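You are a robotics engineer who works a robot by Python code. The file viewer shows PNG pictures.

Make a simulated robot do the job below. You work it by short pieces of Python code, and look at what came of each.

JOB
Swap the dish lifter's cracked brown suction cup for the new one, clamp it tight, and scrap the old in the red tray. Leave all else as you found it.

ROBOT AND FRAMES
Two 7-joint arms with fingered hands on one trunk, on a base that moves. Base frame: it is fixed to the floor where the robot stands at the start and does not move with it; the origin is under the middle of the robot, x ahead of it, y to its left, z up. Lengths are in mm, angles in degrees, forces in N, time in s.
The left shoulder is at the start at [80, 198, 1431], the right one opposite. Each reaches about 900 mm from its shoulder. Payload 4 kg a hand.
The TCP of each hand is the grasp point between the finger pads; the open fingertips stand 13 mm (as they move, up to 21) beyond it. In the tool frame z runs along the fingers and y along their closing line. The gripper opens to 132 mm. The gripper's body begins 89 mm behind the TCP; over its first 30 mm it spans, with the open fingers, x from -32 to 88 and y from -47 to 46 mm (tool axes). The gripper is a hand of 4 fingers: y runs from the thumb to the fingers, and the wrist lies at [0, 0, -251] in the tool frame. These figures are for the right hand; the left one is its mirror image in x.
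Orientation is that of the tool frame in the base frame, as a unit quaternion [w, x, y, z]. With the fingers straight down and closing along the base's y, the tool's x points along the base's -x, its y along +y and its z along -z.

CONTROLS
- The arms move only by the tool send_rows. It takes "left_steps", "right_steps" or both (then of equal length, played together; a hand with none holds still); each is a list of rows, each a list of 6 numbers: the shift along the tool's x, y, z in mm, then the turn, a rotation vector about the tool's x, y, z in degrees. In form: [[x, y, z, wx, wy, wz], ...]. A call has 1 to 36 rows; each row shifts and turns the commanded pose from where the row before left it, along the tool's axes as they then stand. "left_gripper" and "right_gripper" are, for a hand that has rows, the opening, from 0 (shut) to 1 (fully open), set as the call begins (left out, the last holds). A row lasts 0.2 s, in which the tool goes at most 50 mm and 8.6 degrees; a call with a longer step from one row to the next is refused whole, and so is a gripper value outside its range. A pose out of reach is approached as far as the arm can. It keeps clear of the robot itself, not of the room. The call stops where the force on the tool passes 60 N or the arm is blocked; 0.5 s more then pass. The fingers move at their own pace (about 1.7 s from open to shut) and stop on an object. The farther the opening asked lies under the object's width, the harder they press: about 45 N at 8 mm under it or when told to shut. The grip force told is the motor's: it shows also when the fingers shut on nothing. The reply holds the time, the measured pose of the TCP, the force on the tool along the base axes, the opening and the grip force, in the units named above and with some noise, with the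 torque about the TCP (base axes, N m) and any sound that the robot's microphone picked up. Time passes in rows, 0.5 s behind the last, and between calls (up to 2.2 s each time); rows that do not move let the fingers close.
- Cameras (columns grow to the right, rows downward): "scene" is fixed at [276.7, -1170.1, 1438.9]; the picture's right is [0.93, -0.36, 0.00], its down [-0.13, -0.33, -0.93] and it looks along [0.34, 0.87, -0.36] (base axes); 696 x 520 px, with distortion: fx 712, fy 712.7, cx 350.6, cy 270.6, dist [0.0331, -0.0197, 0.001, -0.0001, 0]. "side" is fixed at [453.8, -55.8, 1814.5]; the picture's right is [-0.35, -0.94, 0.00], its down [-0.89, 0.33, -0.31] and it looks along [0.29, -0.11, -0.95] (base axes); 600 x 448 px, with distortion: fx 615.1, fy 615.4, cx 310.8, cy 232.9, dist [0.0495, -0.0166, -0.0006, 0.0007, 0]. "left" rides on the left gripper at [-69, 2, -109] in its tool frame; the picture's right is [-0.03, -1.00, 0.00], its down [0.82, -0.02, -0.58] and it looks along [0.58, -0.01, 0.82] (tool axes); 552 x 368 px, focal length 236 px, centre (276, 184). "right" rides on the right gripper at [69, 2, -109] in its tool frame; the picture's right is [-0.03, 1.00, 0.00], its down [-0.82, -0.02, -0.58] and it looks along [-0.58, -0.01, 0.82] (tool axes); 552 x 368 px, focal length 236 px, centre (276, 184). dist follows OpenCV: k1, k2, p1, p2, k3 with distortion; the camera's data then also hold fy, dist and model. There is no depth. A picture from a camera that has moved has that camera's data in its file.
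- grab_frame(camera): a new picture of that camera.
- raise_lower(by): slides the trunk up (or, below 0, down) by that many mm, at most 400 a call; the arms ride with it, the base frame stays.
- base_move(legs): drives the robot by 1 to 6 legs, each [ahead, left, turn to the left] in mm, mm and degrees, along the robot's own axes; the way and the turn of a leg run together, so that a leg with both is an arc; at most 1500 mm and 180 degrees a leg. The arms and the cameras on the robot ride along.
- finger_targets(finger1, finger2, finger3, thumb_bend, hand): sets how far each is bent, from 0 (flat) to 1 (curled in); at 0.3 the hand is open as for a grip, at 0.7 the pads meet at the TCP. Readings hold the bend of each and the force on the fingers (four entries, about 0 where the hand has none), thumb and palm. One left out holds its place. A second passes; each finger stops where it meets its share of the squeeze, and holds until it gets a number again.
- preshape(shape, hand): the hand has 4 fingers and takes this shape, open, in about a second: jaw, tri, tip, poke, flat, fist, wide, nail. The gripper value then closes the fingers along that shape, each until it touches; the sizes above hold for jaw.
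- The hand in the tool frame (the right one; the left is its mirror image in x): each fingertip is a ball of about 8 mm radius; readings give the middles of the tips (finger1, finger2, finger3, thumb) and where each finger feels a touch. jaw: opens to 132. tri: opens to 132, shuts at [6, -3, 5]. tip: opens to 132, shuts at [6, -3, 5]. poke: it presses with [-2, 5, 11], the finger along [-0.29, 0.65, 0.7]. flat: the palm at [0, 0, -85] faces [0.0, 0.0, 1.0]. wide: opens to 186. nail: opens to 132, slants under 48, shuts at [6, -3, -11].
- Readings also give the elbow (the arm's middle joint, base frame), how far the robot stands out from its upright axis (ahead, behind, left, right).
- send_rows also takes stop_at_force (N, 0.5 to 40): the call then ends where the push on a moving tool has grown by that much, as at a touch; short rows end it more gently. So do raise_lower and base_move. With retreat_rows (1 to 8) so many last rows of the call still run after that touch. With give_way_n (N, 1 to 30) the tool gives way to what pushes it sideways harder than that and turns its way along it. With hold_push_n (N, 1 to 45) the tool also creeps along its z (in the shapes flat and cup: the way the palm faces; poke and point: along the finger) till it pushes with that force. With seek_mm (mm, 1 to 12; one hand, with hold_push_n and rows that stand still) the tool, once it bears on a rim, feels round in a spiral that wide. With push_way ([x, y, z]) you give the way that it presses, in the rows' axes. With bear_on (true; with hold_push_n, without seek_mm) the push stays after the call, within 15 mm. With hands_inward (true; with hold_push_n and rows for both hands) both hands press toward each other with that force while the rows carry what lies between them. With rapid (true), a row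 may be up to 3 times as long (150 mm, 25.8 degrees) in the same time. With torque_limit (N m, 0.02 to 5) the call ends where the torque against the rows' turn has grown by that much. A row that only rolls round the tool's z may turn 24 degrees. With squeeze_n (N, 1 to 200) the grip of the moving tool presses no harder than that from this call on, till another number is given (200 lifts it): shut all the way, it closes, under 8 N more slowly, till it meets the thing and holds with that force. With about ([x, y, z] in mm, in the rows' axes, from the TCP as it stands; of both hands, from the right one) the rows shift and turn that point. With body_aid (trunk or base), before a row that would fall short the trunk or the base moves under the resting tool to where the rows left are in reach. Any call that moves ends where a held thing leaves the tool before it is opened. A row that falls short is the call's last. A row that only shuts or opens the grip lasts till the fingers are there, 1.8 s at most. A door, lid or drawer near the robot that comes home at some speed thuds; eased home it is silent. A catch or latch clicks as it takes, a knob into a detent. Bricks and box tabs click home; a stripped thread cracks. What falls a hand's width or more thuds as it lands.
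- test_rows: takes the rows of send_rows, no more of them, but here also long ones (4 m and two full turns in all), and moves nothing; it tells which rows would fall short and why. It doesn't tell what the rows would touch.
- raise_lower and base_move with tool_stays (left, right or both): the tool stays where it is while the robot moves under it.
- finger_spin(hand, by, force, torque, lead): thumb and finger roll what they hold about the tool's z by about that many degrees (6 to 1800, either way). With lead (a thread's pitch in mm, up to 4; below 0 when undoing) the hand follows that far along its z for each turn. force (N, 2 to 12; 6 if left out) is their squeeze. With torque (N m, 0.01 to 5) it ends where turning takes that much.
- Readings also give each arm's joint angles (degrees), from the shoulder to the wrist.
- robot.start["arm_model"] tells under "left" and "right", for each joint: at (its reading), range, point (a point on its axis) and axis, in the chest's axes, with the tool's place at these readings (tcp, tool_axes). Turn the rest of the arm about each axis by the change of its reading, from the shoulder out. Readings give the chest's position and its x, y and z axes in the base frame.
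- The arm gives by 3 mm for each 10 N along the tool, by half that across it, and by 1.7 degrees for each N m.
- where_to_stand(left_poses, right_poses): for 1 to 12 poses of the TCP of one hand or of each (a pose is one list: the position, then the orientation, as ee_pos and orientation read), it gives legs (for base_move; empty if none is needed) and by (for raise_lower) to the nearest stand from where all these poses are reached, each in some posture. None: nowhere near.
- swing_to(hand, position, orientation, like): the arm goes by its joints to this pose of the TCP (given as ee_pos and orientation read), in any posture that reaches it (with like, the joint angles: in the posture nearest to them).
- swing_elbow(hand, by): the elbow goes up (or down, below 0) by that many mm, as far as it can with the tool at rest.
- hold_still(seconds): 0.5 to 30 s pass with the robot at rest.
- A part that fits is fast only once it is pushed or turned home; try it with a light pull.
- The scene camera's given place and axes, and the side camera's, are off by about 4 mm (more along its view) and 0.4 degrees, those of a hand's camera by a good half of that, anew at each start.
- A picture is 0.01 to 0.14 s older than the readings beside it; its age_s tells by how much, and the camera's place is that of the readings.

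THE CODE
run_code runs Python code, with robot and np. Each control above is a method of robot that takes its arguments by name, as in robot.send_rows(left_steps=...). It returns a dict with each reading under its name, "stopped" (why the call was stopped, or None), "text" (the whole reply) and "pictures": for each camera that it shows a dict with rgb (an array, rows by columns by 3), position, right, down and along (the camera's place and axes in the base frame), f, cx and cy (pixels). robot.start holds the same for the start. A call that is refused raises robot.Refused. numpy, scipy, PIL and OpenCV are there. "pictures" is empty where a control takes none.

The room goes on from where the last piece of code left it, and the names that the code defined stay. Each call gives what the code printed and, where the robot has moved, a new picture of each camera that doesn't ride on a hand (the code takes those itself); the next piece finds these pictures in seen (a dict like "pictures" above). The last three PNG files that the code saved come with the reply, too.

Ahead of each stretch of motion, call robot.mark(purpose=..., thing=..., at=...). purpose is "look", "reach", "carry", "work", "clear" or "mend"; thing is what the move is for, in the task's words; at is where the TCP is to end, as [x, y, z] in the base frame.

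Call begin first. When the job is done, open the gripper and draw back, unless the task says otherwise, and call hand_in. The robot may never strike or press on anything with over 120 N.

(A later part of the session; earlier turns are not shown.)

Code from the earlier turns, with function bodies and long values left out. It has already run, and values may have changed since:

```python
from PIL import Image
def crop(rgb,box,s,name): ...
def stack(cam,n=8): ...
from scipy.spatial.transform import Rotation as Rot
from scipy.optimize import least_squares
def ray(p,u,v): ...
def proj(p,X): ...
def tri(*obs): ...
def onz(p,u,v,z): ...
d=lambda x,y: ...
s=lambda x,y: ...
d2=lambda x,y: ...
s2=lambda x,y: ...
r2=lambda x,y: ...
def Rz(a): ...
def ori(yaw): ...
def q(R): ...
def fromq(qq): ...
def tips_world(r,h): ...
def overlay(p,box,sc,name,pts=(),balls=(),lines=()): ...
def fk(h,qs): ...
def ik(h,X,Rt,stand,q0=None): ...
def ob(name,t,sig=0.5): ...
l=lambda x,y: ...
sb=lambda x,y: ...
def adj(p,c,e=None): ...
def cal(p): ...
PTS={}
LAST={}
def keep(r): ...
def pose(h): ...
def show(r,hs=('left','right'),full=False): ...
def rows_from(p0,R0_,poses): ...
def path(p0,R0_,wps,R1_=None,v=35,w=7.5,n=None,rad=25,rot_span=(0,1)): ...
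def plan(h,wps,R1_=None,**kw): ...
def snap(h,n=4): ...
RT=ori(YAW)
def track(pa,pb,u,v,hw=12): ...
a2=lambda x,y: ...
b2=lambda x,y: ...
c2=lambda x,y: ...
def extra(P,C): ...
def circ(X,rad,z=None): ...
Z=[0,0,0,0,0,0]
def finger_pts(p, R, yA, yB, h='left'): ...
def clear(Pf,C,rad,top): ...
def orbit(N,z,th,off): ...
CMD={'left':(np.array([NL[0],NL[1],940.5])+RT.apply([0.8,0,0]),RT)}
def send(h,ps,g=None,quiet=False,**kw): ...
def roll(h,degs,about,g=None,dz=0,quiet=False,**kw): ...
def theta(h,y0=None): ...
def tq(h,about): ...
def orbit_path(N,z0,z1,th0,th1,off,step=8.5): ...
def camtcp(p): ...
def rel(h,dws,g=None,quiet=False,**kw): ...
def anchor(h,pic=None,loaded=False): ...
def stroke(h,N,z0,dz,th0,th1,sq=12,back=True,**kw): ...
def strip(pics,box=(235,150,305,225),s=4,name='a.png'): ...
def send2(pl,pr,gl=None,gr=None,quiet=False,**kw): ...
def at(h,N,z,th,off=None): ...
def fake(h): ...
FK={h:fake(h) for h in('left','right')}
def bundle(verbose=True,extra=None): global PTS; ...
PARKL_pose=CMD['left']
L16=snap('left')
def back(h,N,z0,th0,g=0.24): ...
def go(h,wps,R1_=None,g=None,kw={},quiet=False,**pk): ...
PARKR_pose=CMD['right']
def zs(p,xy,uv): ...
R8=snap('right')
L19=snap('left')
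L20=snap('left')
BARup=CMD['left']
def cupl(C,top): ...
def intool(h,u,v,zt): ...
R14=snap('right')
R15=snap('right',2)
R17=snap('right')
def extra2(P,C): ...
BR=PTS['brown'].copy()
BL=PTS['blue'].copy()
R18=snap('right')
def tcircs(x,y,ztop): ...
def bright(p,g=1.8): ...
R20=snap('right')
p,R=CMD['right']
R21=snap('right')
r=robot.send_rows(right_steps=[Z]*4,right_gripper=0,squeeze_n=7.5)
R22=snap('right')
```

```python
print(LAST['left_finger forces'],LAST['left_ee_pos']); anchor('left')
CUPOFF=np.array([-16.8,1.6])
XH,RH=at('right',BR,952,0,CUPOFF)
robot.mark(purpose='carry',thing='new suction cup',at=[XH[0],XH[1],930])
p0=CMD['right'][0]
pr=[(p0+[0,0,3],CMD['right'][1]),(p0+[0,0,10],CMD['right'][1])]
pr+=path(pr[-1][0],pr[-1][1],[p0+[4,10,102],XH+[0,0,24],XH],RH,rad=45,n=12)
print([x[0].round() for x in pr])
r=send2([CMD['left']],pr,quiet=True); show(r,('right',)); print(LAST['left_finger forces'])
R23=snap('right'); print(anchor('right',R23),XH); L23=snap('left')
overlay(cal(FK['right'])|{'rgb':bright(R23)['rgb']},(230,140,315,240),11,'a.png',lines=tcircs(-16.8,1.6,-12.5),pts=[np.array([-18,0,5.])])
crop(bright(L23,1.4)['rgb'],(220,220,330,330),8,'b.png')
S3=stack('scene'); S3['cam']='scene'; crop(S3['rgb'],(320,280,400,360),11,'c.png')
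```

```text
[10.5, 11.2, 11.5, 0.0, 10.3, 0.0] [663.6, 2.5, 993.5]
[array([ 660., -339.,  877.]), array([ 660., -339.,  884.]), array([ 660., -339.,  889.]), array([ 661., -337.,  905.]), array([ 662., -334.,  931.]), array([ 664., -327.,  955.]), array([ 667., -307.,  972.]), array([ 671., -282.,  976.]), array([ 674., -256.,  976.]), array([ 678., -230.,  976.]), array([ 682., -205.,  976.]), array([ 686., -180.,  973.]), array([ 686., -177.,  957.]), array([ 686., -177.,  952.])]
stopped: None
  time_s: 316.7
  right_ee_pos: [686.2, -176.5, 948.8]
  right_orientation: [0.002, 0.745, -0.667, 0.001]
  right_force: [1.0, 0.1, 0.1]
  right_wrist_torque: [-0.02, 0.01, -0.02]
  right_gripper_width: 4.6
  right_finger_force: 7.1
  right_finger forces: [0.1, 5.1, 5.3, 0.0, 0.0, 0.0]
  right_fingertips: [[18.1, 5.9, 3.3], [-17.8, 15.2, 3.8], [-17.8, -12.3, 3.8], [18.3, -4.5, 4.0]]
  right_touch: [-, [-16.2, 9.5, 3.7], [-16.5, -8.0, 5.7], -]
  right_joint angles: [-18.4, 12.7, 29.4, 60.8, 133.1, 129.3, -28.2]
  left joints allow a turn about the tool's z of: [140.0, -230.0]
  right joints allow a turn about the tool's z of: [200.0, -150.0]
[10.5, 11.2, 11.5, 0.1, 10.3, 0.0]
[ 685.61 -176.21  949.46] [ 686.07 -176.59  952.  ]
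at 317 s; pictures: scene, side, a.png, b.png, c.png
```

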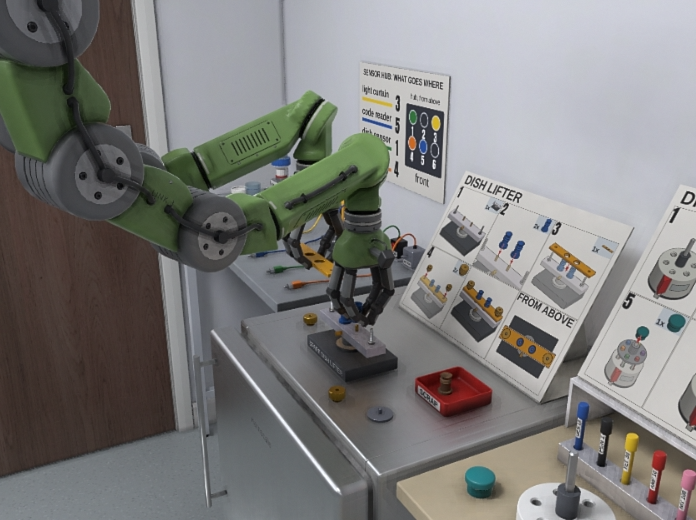

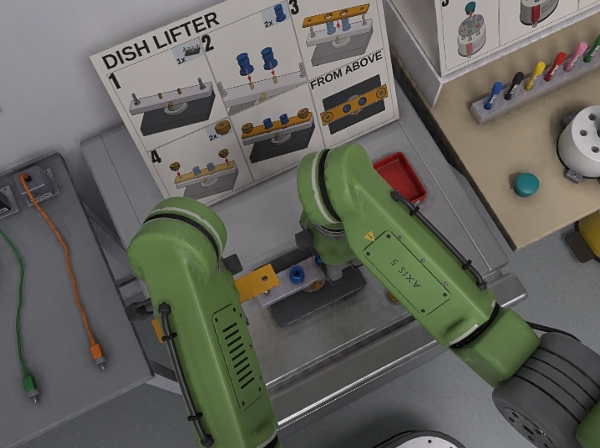

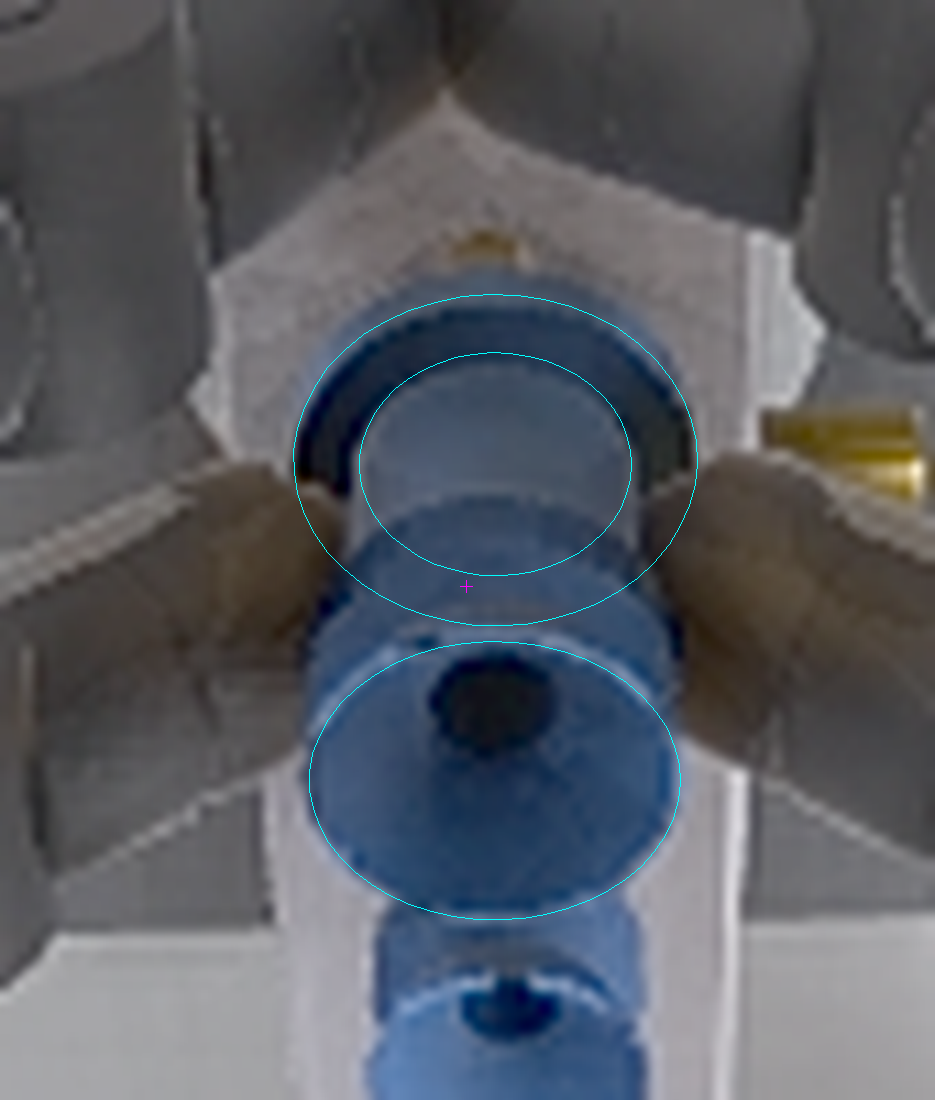

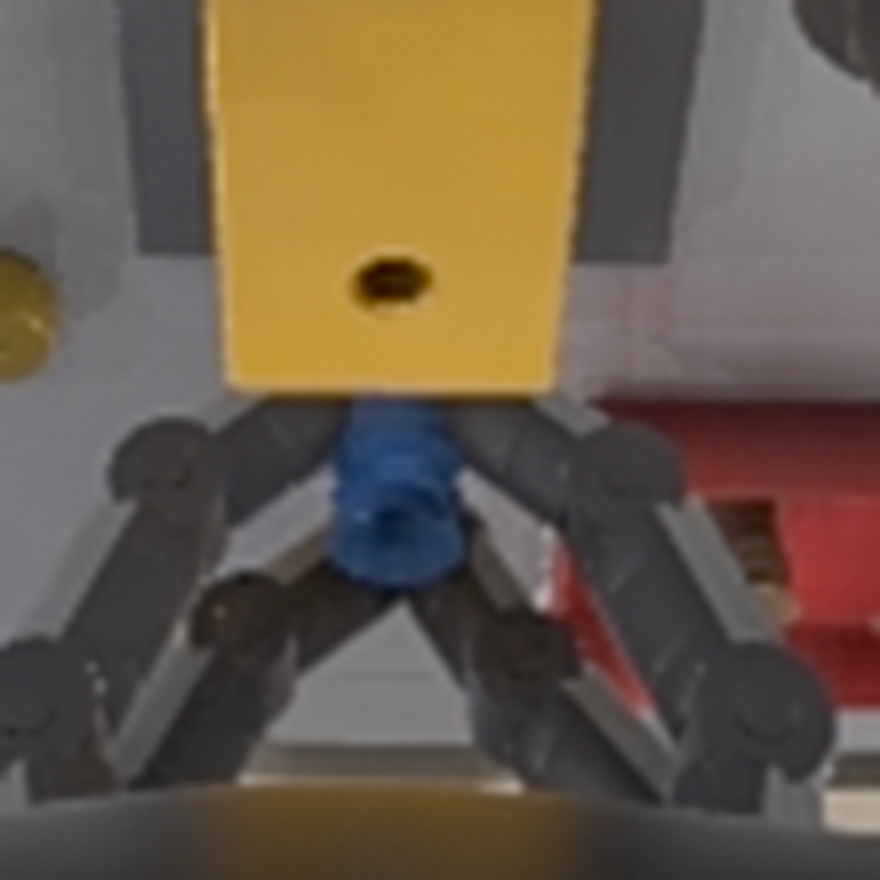

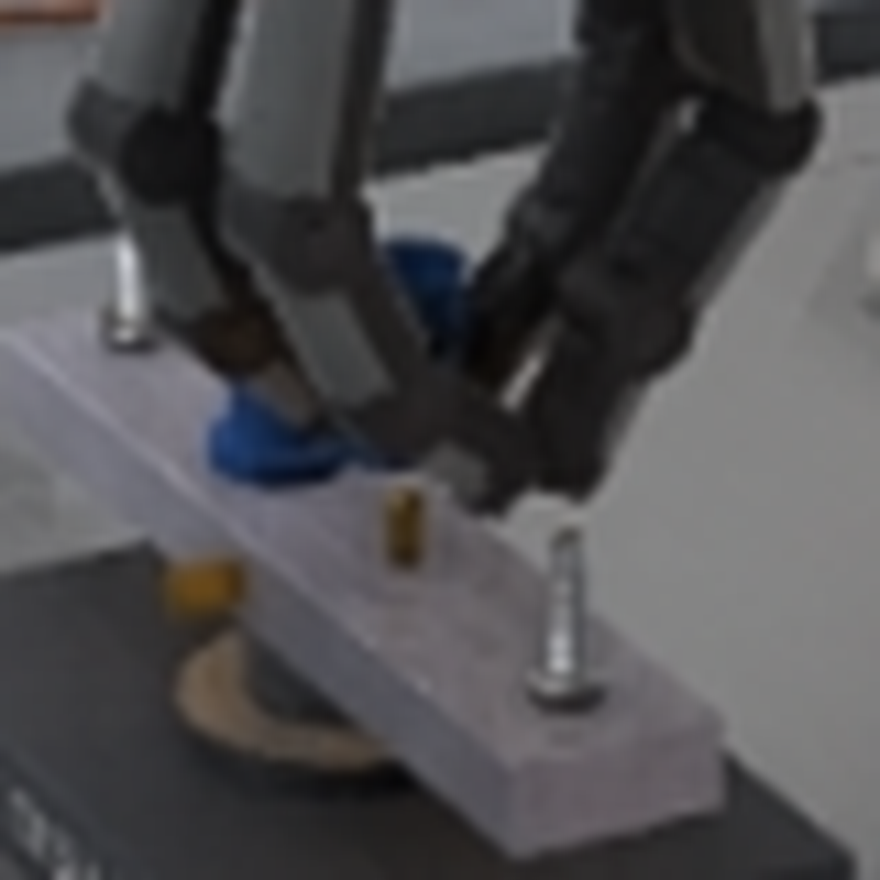

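```python
overlay(cal(bright(R23,1.4)),(220,50,330,280),6,'a.png',pts=[PTS['studR'],BL,np.r_[BR[:2],912]],lines=[circ(BR,3,912),circ(BL,9),circ(PTS['studR'],2.2)])
overlay(cal(bright(R14,1.4)),(220,50,330,280),6,'b.png',pts=[PTS['studR'],BL,np.r_[BR[:2],912]],lines=[circ(BR,3,912),circ(BR,3,924),circ(BL,9),circ(PTS['studR'],2.2)])
```

```text
at 317 s; pictures: a.png, b.png
```

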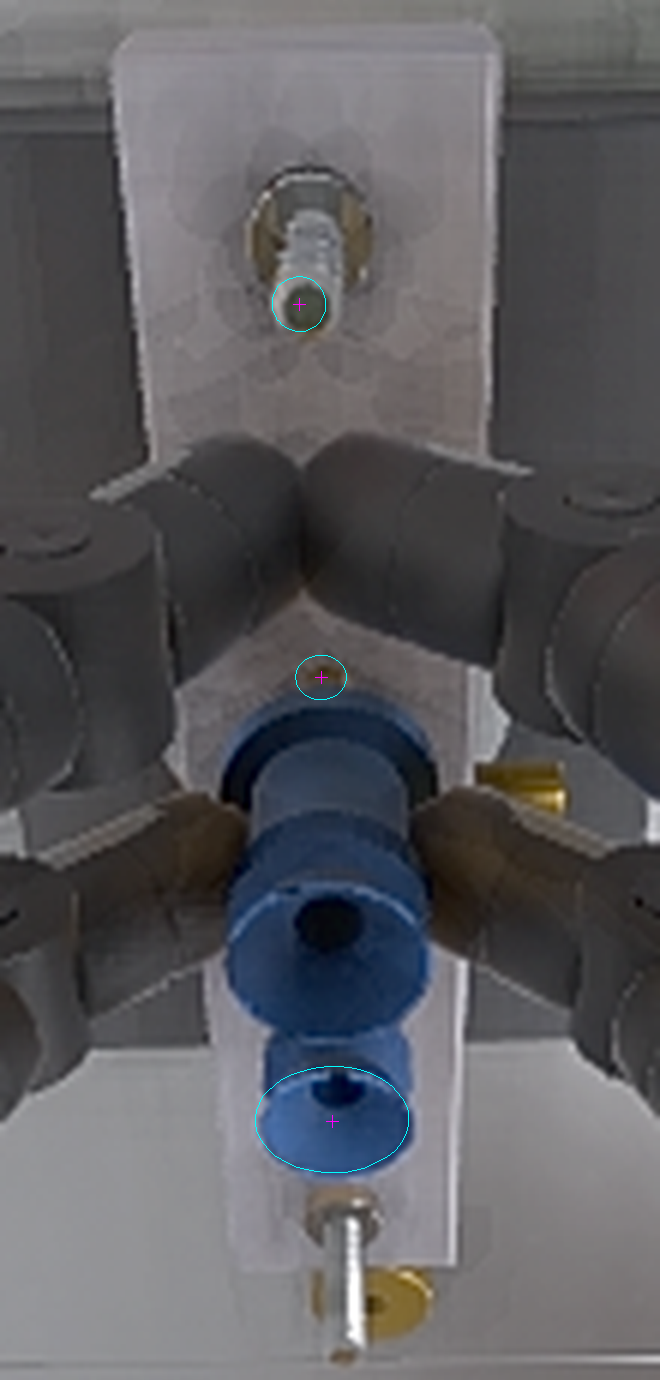

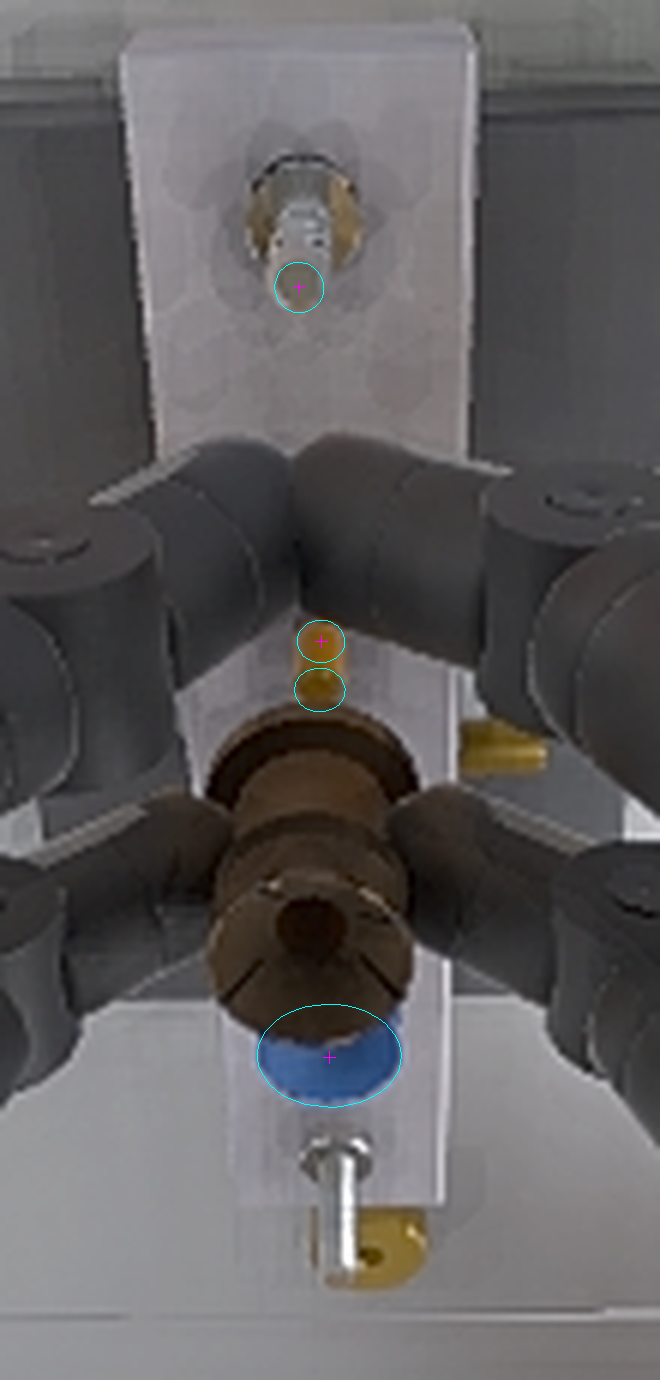

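```python
def locate(pic,obs,prior=0.7):
    """hand pose from known points; returns TCP, R"""
    X0,R0_=camtcp(pic); h=pic['cam']; cf=cal(FK[h])
    def f(x):
        R=R0_*Rot.from_rotvec(np.radians(x[3:])); X=X0+x[:3]
        return np.r_[x[:3]/prior,x[3:]/0.12,np.concatenate([(proj(cf,R.inv().apply(np.array(P_)-X))-[u,v])/0.3 for P_,u,v in obs])]
    x=least_squares(f,np.zeros(6)).x; return X0+x[:3],R0_*Rot.from_rotvec(np.radians(x[3:]))
Xv,Rv=locate(R23,[(PTS['studR'],220+305/6,50+308/6),(BL,220+338/6,50+1124/6),(PTS['studL'],220+344/6,50+1355/6)])
print(Xv,CMD['right'][0],Rv.apply([0,0,1]))
nip=Rv.inv().apply(np.r_[BR[:2],923]-Xv); print('nipple in tool',nip)
print('cup top',intool('right',230+493/11,140+778/11,-12.5))
```

```text
[ 685.48 -176.14  949.75] [ 685.61 -176.21  949.46] [-0.   -0.01 -1.  ]
nipple in tool [-16.44   1.01  26.65]
cup top [-16.25   1.52 -12.5 ]
at 317 s; pictures: none, as the robot has not moved
```

```python
CMD['right']=(Xv,Rv); p=Xv+Rv.apply([0,-0.4,0])
robot.mark(purpose='work',thing='new suction cup',at=[p[0],p[1],930])
pr=[(p-[0,0,z],Rv) for z in (2,4.5,6.5,8,9.5,11,13,15,17,19,20.5,22)]
r=send2([CMD['left']],pr,quiet=True,stop_at_force=3.5); show(r,('right',))
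R24=snap('right'); print(anchor('right',R24))
overlay(cal(bright(R24,1.5)),(220,90,330,280),6,'a.png',pts=[PTS['studR'],BL],lines=[circ(BR,9),circ(BR,11.5,915.5),circ(BL,9)])
```

```text
stopped: None
  time_s: 319.6
  right_ee_pos: [686.8, -175.6, 928.8]
  right_orientation: [0.002, 0.745, -0.667, 0.001]
  right_force: [1.3, 0.3, 2.6]
  right_wrist_torque: [-0.02, 0.02, -0.02]
  right_gripper_width: 4.6
  right_finger_force: 7.4
  right_finger forces: [0.1, 5.7, 6.7, 0.0, 0.0, 0.0]
  right_fingertips: [[18.1, 5.9, 3.3], [-17.8, 15.2, 3.8], [-17.8, -12.3, 3.8], [18.3, -4.5, 4.0]]
  right_touch: [-, [-16.5, 10.3, 6.0], [-15.6, -7.1, 5.6], -]
  right_joint angles: [-18.4, 13.6, 26.3, 60.2, 136.2, 124.5, -25.1]
  left joints allow a turn about the tool's z of: [140.0, -230.0]
  right joints allow a turn about the tool's z of: [200.0, -150.0]
[ 686.47 -175.05  929.18]
at 320 s; pictures: scene, side, a.png
```

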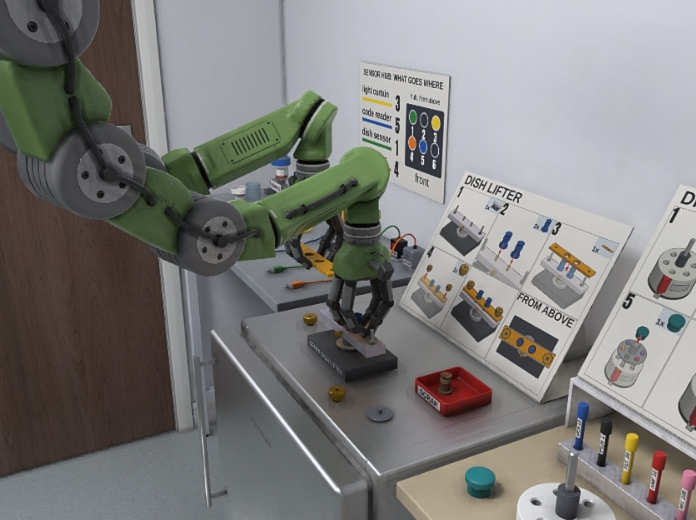

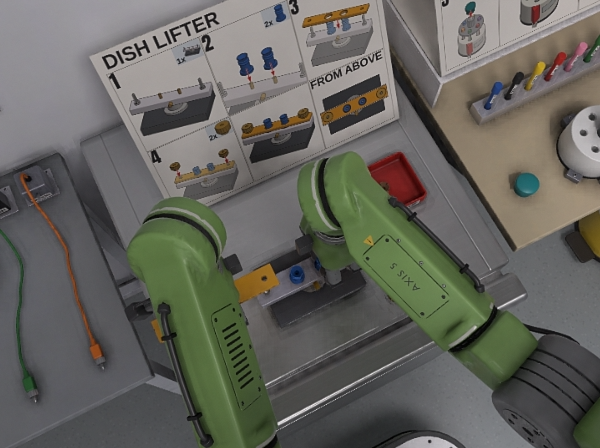

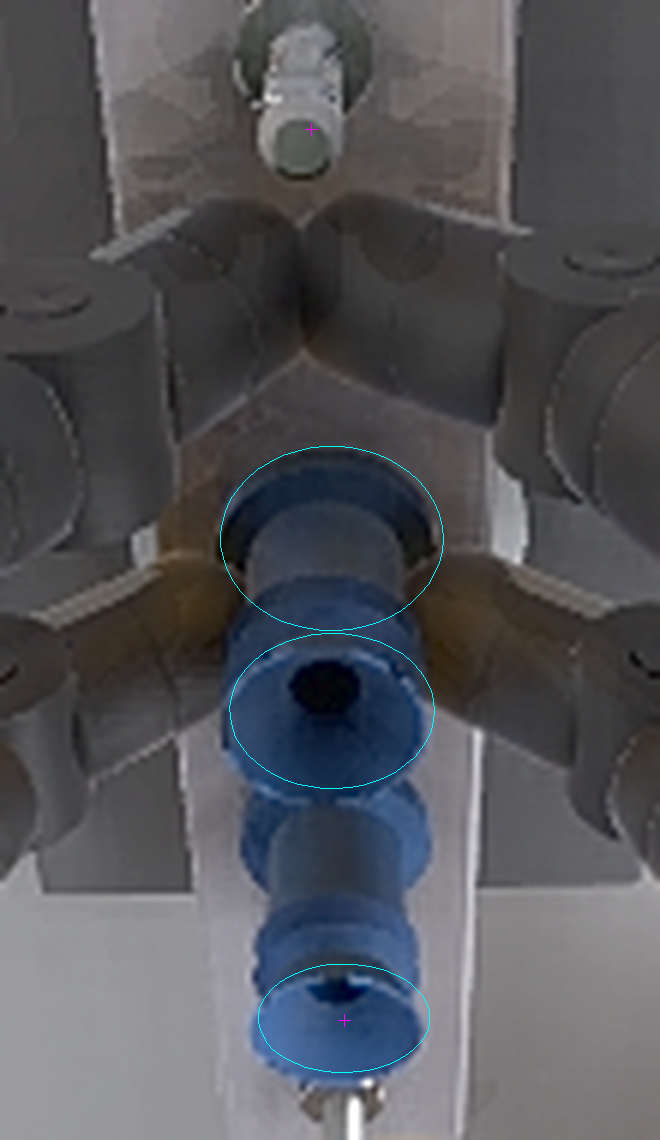

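```python
Xv,Rv=locate(R24,[(PTS['studR'],220+302/6,90+147/6),(BL,220+338/6,90+1031/6)])
def inworld(h,Xv,Rv,u,v,z):
    o,dd=ray(cal(FK[h]),u,v); o=Xv+Rv.apply(o); dd=Rv.apply(dd); return o+dd*(z-o[2])/dd[2]
print(Xv,inworld('right',Xv,Rv,220+324/6,90+724/6,942.3),BR)
r=robot.send_rows(right_steps=[Z]*6,squeeze_n=14,hold_push_n=8); show(r,('right',))
R25=snap('right'); print(anchor('right',R25))
overlay(cal(bright(R25,1.5)),(220,90,330,280),6,'a.png',pts=[PTS['studR'],BL],lines=[circ(BR,9),circ(BR,11.5,915.5),circ(BL,9)])
```

```text
[ 685.53 -175.62  928.93] [ 682.74 -160.42  942.3 ] [ 682.61 -160.08  942.29]
stopped: None
  time_s: 321.0
  right_ee_pos: [687.0, -175.4, 928.3]
  right_orientation: [0.001, 0.746, -0.666, 0.001]
  right_force: [-1.0, -0.4, 9.0]
  right_mean force: [-0.57, -0.42, 6.87]
  right_wrist_torque: [0.11, 0.04, 0.01]
  right_gripper_width: 4.3
  right_finger_force: 13.6
  right_finger forces: [0.0, 13.2, 12.1, 0.0, 0.0, 0.0]
  right_fingertips: [[18.1, 5.9, 3.3], [-17.8, 15.2, 3.8], [-17.8, -12.3, 3.8], [18.3, -4.5, 4.0]]
  right_touch: [-, [-15.8, 13.1, 9.0], [-16.0, -8.0, 8.8], -]
  right_joint angles: [-18.3, 13.9, 25.9, 60.0, 136.7, 123.9, -24.9]
  right joints allow a turn about the tool's z of: [200.0, -150.0]
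[ 685.85 -175.32  928.53]
at 321 s; pictures: scene, side, a.png
```

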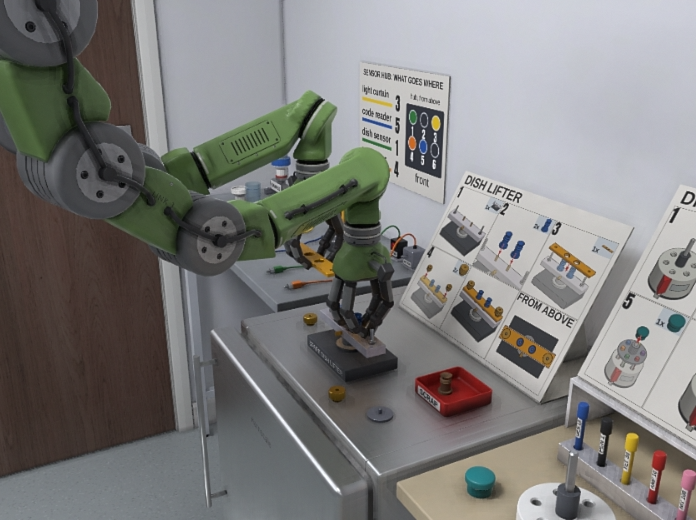

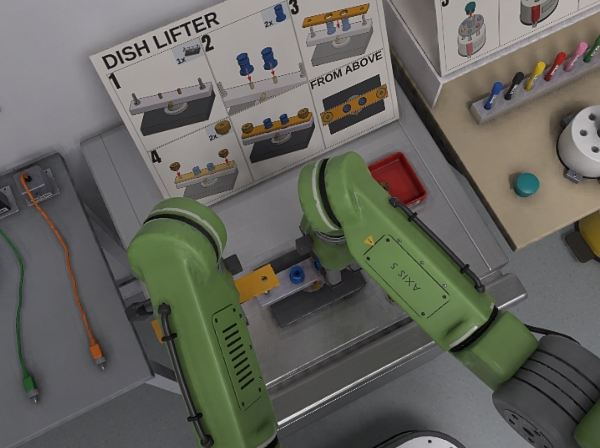

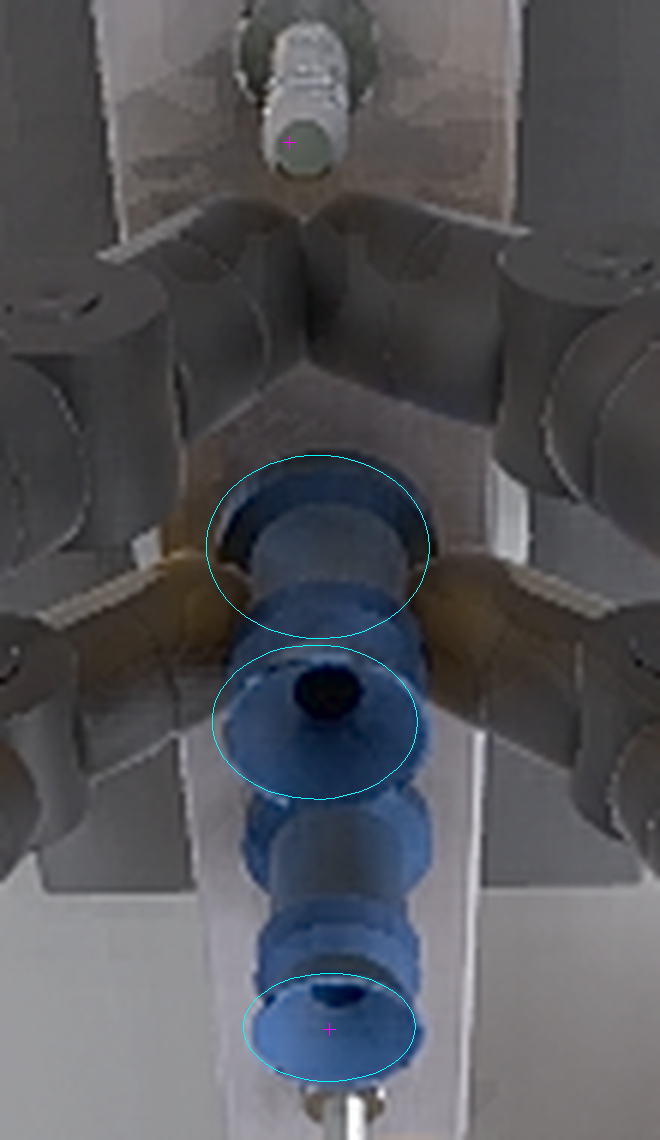

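```python
anchor('left'); anchor('right',R25,loaded=True)
p0=CMD['right'][0]
pr=[CMD['right']]*3+path(*CMD['right'],[p0+[0,0,58],[655,-305,985]],RT,rad=28,n=10)
XBu=np.array([680.0,-138.9,960.])
pl=[CMD['left']]*6+path(*CMD['left'],[XBu+[0,0,28],XBu],BARup[1],rad=25,n=11)
robot.mark(purpose='carry',thing='clamp bar',at=[680.0,-138.9,925])
r=send2(pl,pr,gr=0.22)
L24=snap('left'); R26=snap('right'); print(anchor('left',L24),anchor('right',R26))
im=np.hstack([x['rgb'][0:300,210:335] for x in (L20,L24)]); Image.fromarray(im).resize((1000,1200),Image.LANCZOS).save('a.png')
crop(R26['rgb'],(170,170,320,330),6,'b.png')
```

```text
stopped: None
  time_s: 326.9
  left_ee_pos: [680.4, -139.2, 959.9]
  left_orientation: [-0.001, 0.747, -0.664, -0.002]
  left_force: [-0.2, -0.1, -0.2]
  left_wrist_torque: [0.0, 0.02, 0.03]
  left_gripper_width: 28.3
  left_finger_force: 11.8
  left_finger forces: [10.1, 10.1, 9.9, 0.0, 10.5, 0.0]
  left_fingertips: [[-17.4, 20.6, 4.4], [17.9, 20.6, 5.2], [18.4, -21.1, 5.2], [-17.7, -21.2, 5.4]]
  left_touch: [[-17.8, 16.6, 4.8], [18.1, 15.8, 4.8], [18.0, -16.8, 5.1], [-17.9, -16.0, 5.7]]
  left_joint angles: [-24.5, 20.2, 21.3, 62.6, 132.1, 131.0, -23.1]
  right_ee_pos: [652.6, -304.4, 985.1]
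  right_orientation: [0.002, 0.746, -0.666, 0.0]
  right_force: [0.5, -0.6, 0.2]
  right_wrist_torque: [0.02, -0.03, 0.0]
  right_gripper_width: 30.7
  right_finger_force: 0.0
  right_finger forces: [0.0, 0.0, 0.1, 0.0, 0.0, 0.0]
  right_fingertips: [[17.8, 23.1, 5.3], [-18.7, 23.0, 4.9], [-18.7, -22.6, 5.3], [18.7, -21.9, 5.5]]
  right_joint angles: [-3.8, -7.9, 48.0, 71.1, 122.7, 144.2, -53.3]
  left joints allow a turn about the tool's z of: [150.0, -190.0]
  right joints allow a turn about the tool's z of: [240.0, -130.0]
[ 680.24 -139.29  959.45] [ 652.45 -305.4   985.36]
at 327 s; pictures: scene, side, a.png, b.png
```

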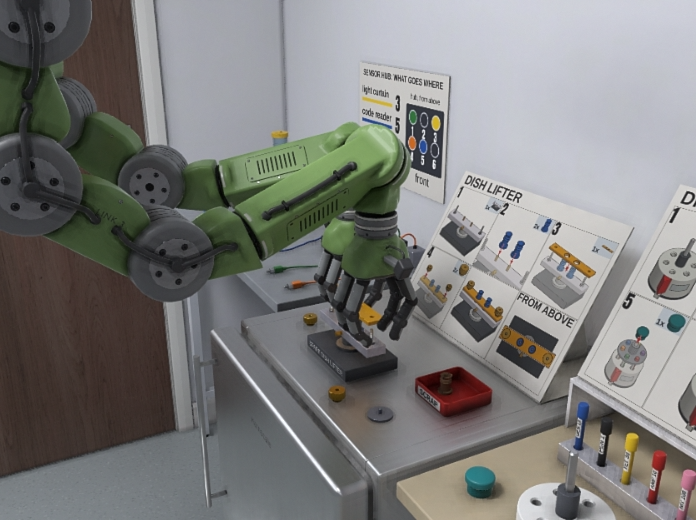

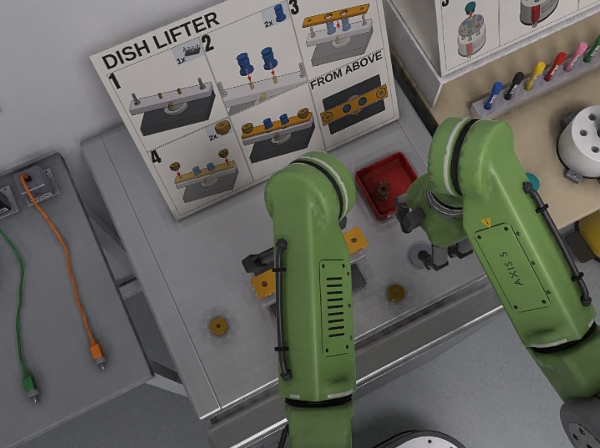

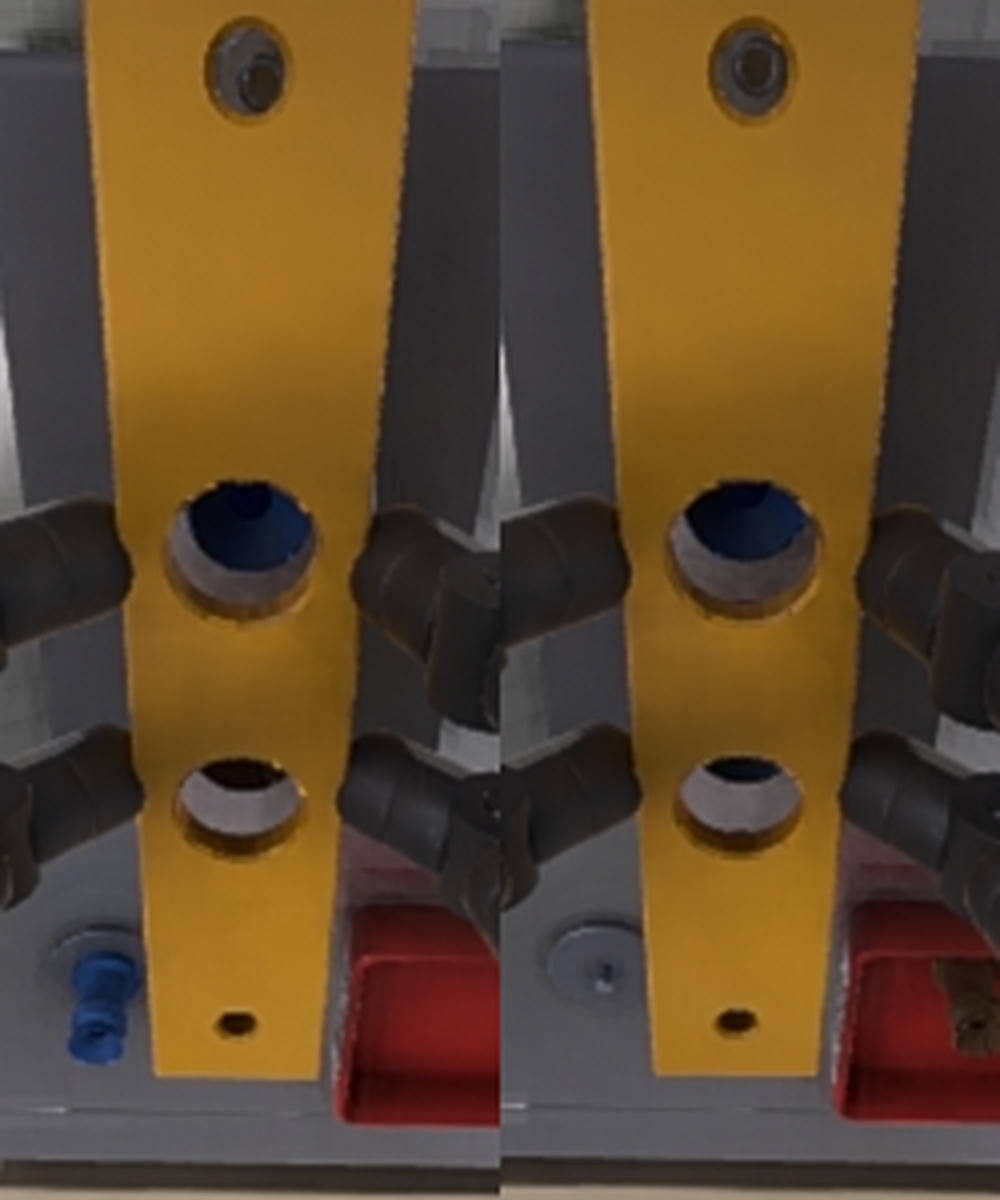

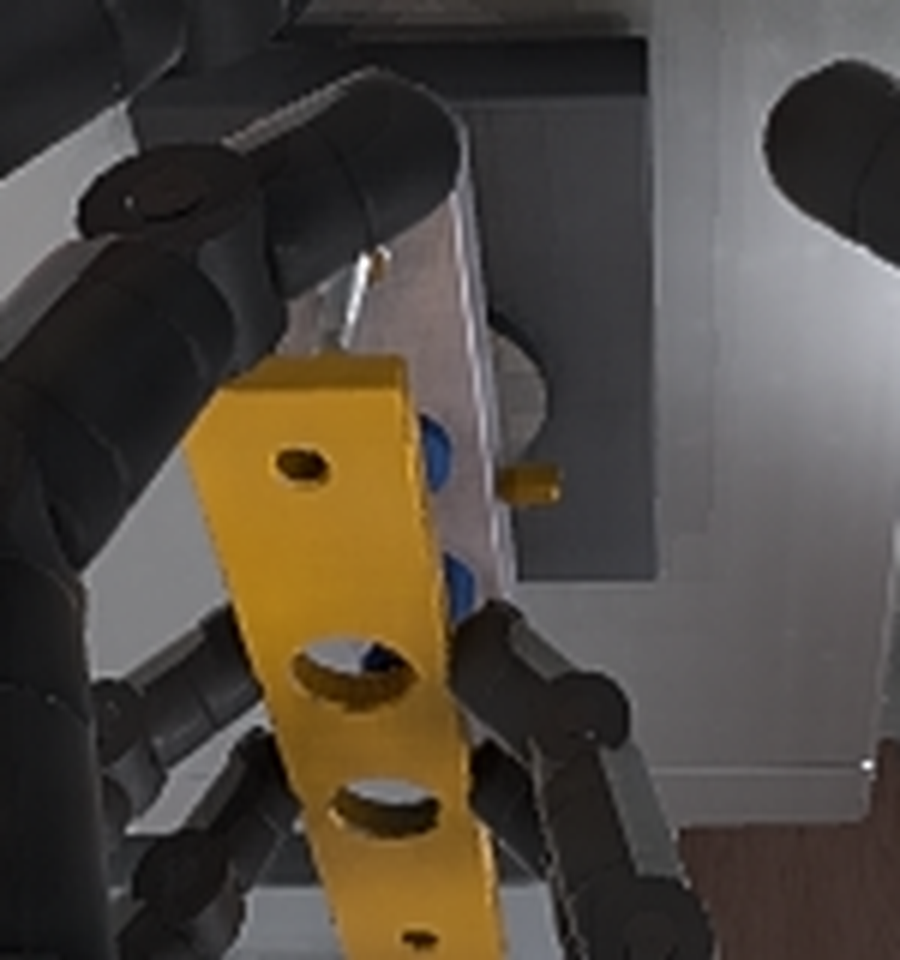

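```python
p,R=CMD['left']
pl=[(p-[0,0,z],R) for z in (3,7,10,12.5,15,18,22,26,30,33,35,36.5)]
r=send2(pl,[CMD['right']],quiet=True,stop_at_force=4); show(r,('left',))
L25=snap('left'); R27=snap('right'); print(anchor('left',L25))
im=np.hstack([x['rgb'][0:300,210:335] for x in (L19,L25)]); Image.fromarray(im).resize((1000,1200),Image.LANCZOS).save('a.png')
crop(R27['rgb'],(170,170,320,330),6,'b.png')
```

```text
stopped: None
  time_s: 329.6
  left_ee_pos: [679.8, -139.6, 923.9]
  left_orientation: [-0.002, 0.747, -0.664, -0.001]
  left_force: [-0.5, 0.6, 1.5]
  left_wrist_torque: [0.01, 0.0, -0.03]
  left_gripper_width: 28.3
  left_finger_force: 11.3
  left_finger forces: [10.5, 10.5, 10.3, 0.0, 10.5, 0.1]
  left_fingertips: [[-17.4, 20.6, 4.4], [17.7, 21.5, 5.2], [18.4, -21.1, 5.2], [-17.7, -21.2, 5.4]]
  left_touch: [[-17.4, 17.0, 4.3], [18.6, 15.7, 4.4], [18.3, -16.5, 5.0], [-18.0, -16.3, 5.7]]
  left_joint angles: [-24.6, 21.6, 16.2, 60.8, 137.6, 122.0, -17.4]
  left joints allow a turn about the tool's z of: [160.0, -190.0]
  right joints allow a turn about the tool's z of: [240.0, -130.0]
[ 679.66 -139.11  923.93]
at 330 s; pictures: scene, side, a.png, b.png
```

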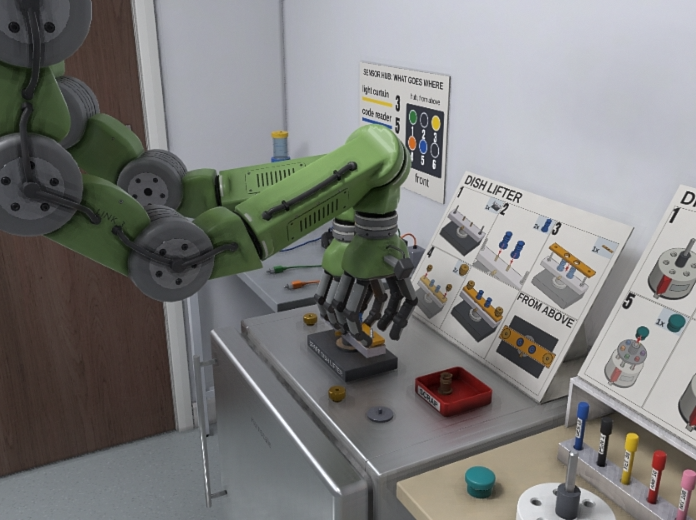

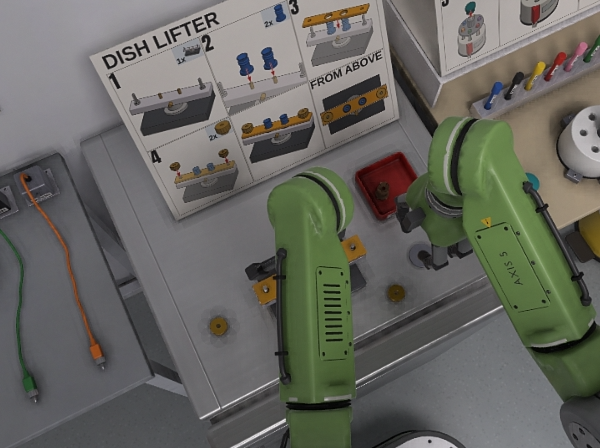

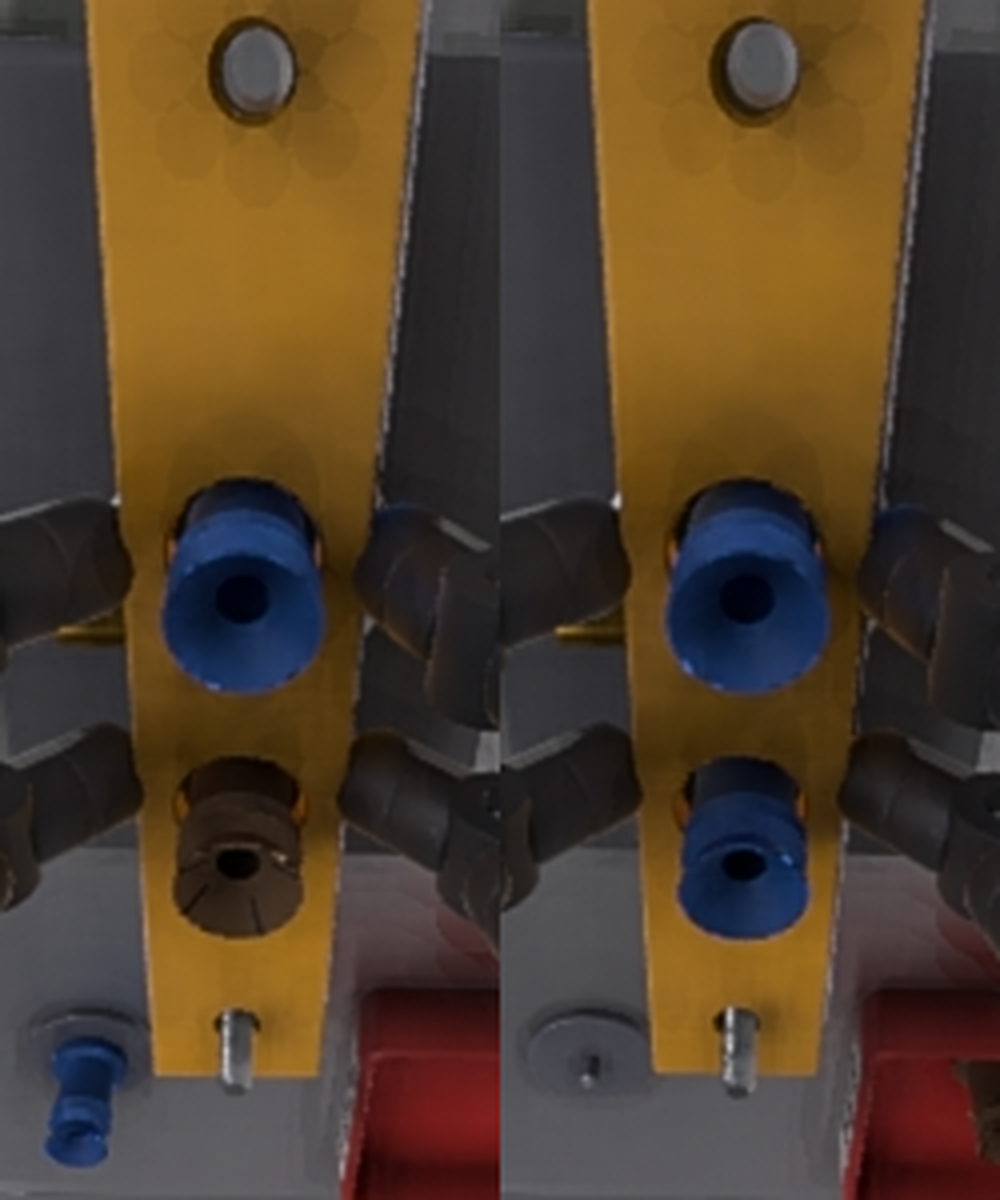

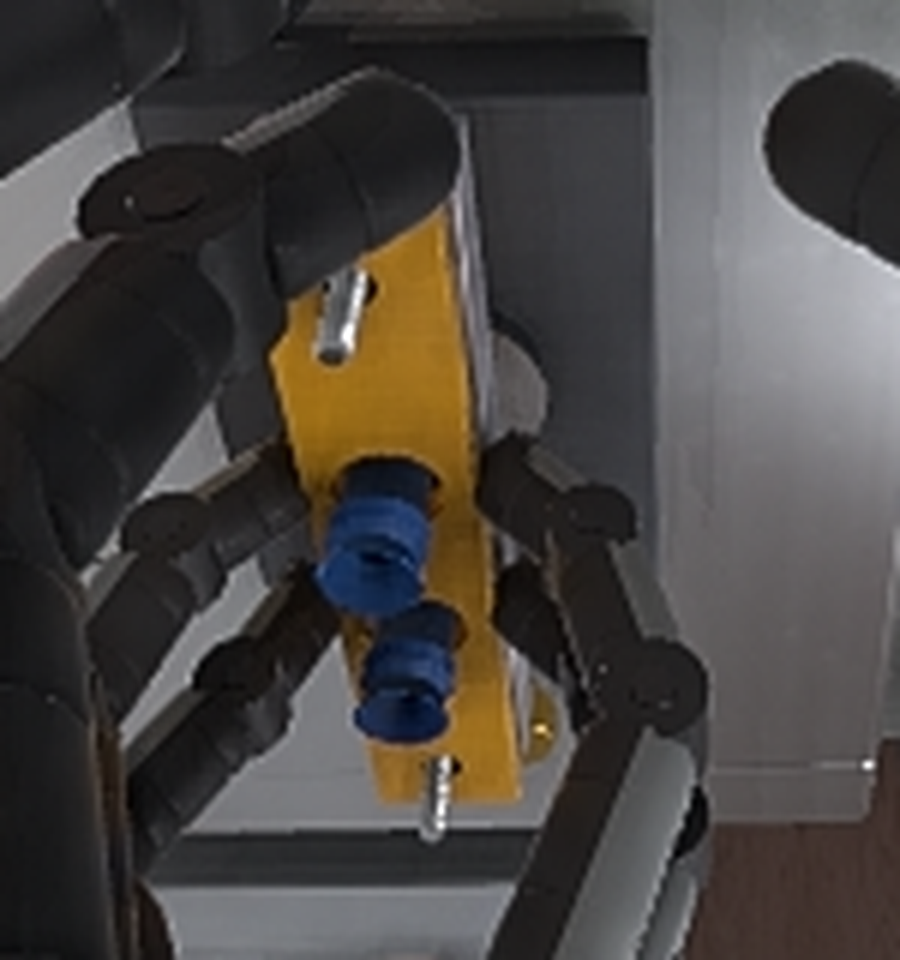

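```python
ob('pL',(L16,547/2,193/2),.5);ob('pR',(R17,200+810/7,100+917/7),.4);ob('pR',(R15,960/2,487/2),.6);ob('pR',(R8,642/2,324/2),.6)
pLx=PARKL_pose[0]+PARKL_pose[1].apply([18.8,-.1,0]); pRx=PARKR_pose[0]+PARKR_pose[1].apply([-18.7,.3,0]); print(pLx,pRx)
PTS['pL']=np.r_[pLx[:2],869];PTS['pR']=np.r_[pRx[:2],869]
def extra3(P,C): return np.r_[extra2(P,C),(P['pL']-np.r_[pLx[:2],869.3])/1.,(P['pR']-np.r_[pRx[:2],869.3])/1.]
bundle(False,extra=extra3); print(PTS['pL'],PTS['pR'])
anchor('right',R27); OFF={'left':(18.0,0),'right':(-18.0,0)}
XL,RL=at('left',PTS['pL'],895,105); XR,RR=at('right',PTS['pR'],895,0)
p0=CMD['left'][0]
pl=[CMD['left']]*3+path(*CMD['left'],[p0+[0,0,52],XL+[0,0,82],XL],RL,rad=30,n=22,rot_span=(0.17,0.85))
pr=[CMD['right']]*10+path(*CMD['right'],[XR+[0,0,60],XR],RR,rad=30,n=10)
print(max(abs(x[5]) for x in rows_from(*CMD['left'],pl)),[x[0].round() for x in pl[3::2]])
```

```text
[659.53  18.82 867.77] [ 610.98 -257.62  866.27]
[658.74  18.68 869.32] [ 610.39 -258.06  869.11]
8.737661688829503 [array([ 680., -139.,  926.]), array([ 680., -139.,  940.]), array([ 679., -135.,  966.]), array([ 672., -109.,  976.]), array([665., -79., 976.]), array([657., -50., 977.]), array([650., -20., 977.]), array([643.,   7., 967.]), array([642.,  12., 938.]), array([642.,  12., 911.]), array([642.,  12., 897.])]
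at 330 s; pictures: none, as the robot has not moved
```

```python
XL,RL=at('left',PTS['pL'],893,0); XR,RR=at('right',PTS['pR'],893,0)
pl=[CMD['left']]*3+path(*CMD['left'],[p0+[0,0,50],XL+[0,0,82],XL],RL,rad=35,n=14)
pr=[CMD['right']]*7+path(*CMD['right'],[XR+[0,0,60],XR],RR,rad=30,n=10)
robot.mark(purpose='reach',thing='thumb nuts',at=at('left',PTS['pL'],869,0)[0].tolist())
r=send2(pl,pr,gl=0.3,gr=0.27)
L26=snap('left'); R28=snap('right'); print(anchor('left',L26),XL,anchor('right',R28),XR)
overlay(cal(bright(L26,1.3)),(200,100,350,230),7,'a.png',lines=[circ(PTS['pL'],13)],pts=[PTS['pL']])
overlay(cal(bright(R28,1.3)),(200,100,350,230),7,'b.png',lines=[circ(PTS['pR'],13)],pts=[PTS['pR']])
```

```text
stopped: None
  time_s: 334.2
  left_ee_pos: [658.1, 36.6, 892.1]
  left_orientation: [0.003, 0.746, -0.666, -0.001]
  left_force: [0.3, 0.5, -0.5]
  left_wrist_torque: [0.0, 0.0, -0.01]
  left_gripper_width: 38.7
  left_finger_force: 0.0
  left_finger forces: [0.0, 0.1, 0.1, 0.0, 0.0, 0.1]
  left_fingertips: [[-17.7, 26.4, 4.5], [17.9, 26.9, 4.6], [17.3, -26.9, 4.8], [-18.6, -26.6, 4.6]]
  left_joint angles: [-3.8, 10.9, 20.1, 66.1, 139.0, 120.2, -37.1]
  right_ee_pos: [612.9, -276.3, 892.2]
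  right_orientation: [0.002, 0.746, -0.666, 0.0]
  right_force: [-0.1, 0.3, 1.4]
  right_wrist_torque: [0.0, -0.02, 0.02]
  right_gripper_width: 36.8
  right_finger_force: 0.2
  right_finger forces: [0.1, 0.0, 0.0, 0.0, 0.1, 0.0]
  right_fingertips: [[18.2, 26.0, 5.8], [-18.3, 25.9, 5.1], [-18.1, -25.7, 4.9], [18.1, -26.3, 5.1]]
  right_joint angles: [-9.2, -9.1, 32.2, 77.0, 136.4, 124.3, -34.2]
  left joints allow a turn about the tool's z of: [140.0, -210.0]
  right joints allow a turn about the tool's z of: [210.0, -140.0]
[658.11  36.81 891.45] [656.73  36.56 893.  ] [ 613.04 -276.39  892.46] [ 612.39 -275.95  893.  ]
at 334 s; pictures: scene, side, a.png, b.png
```

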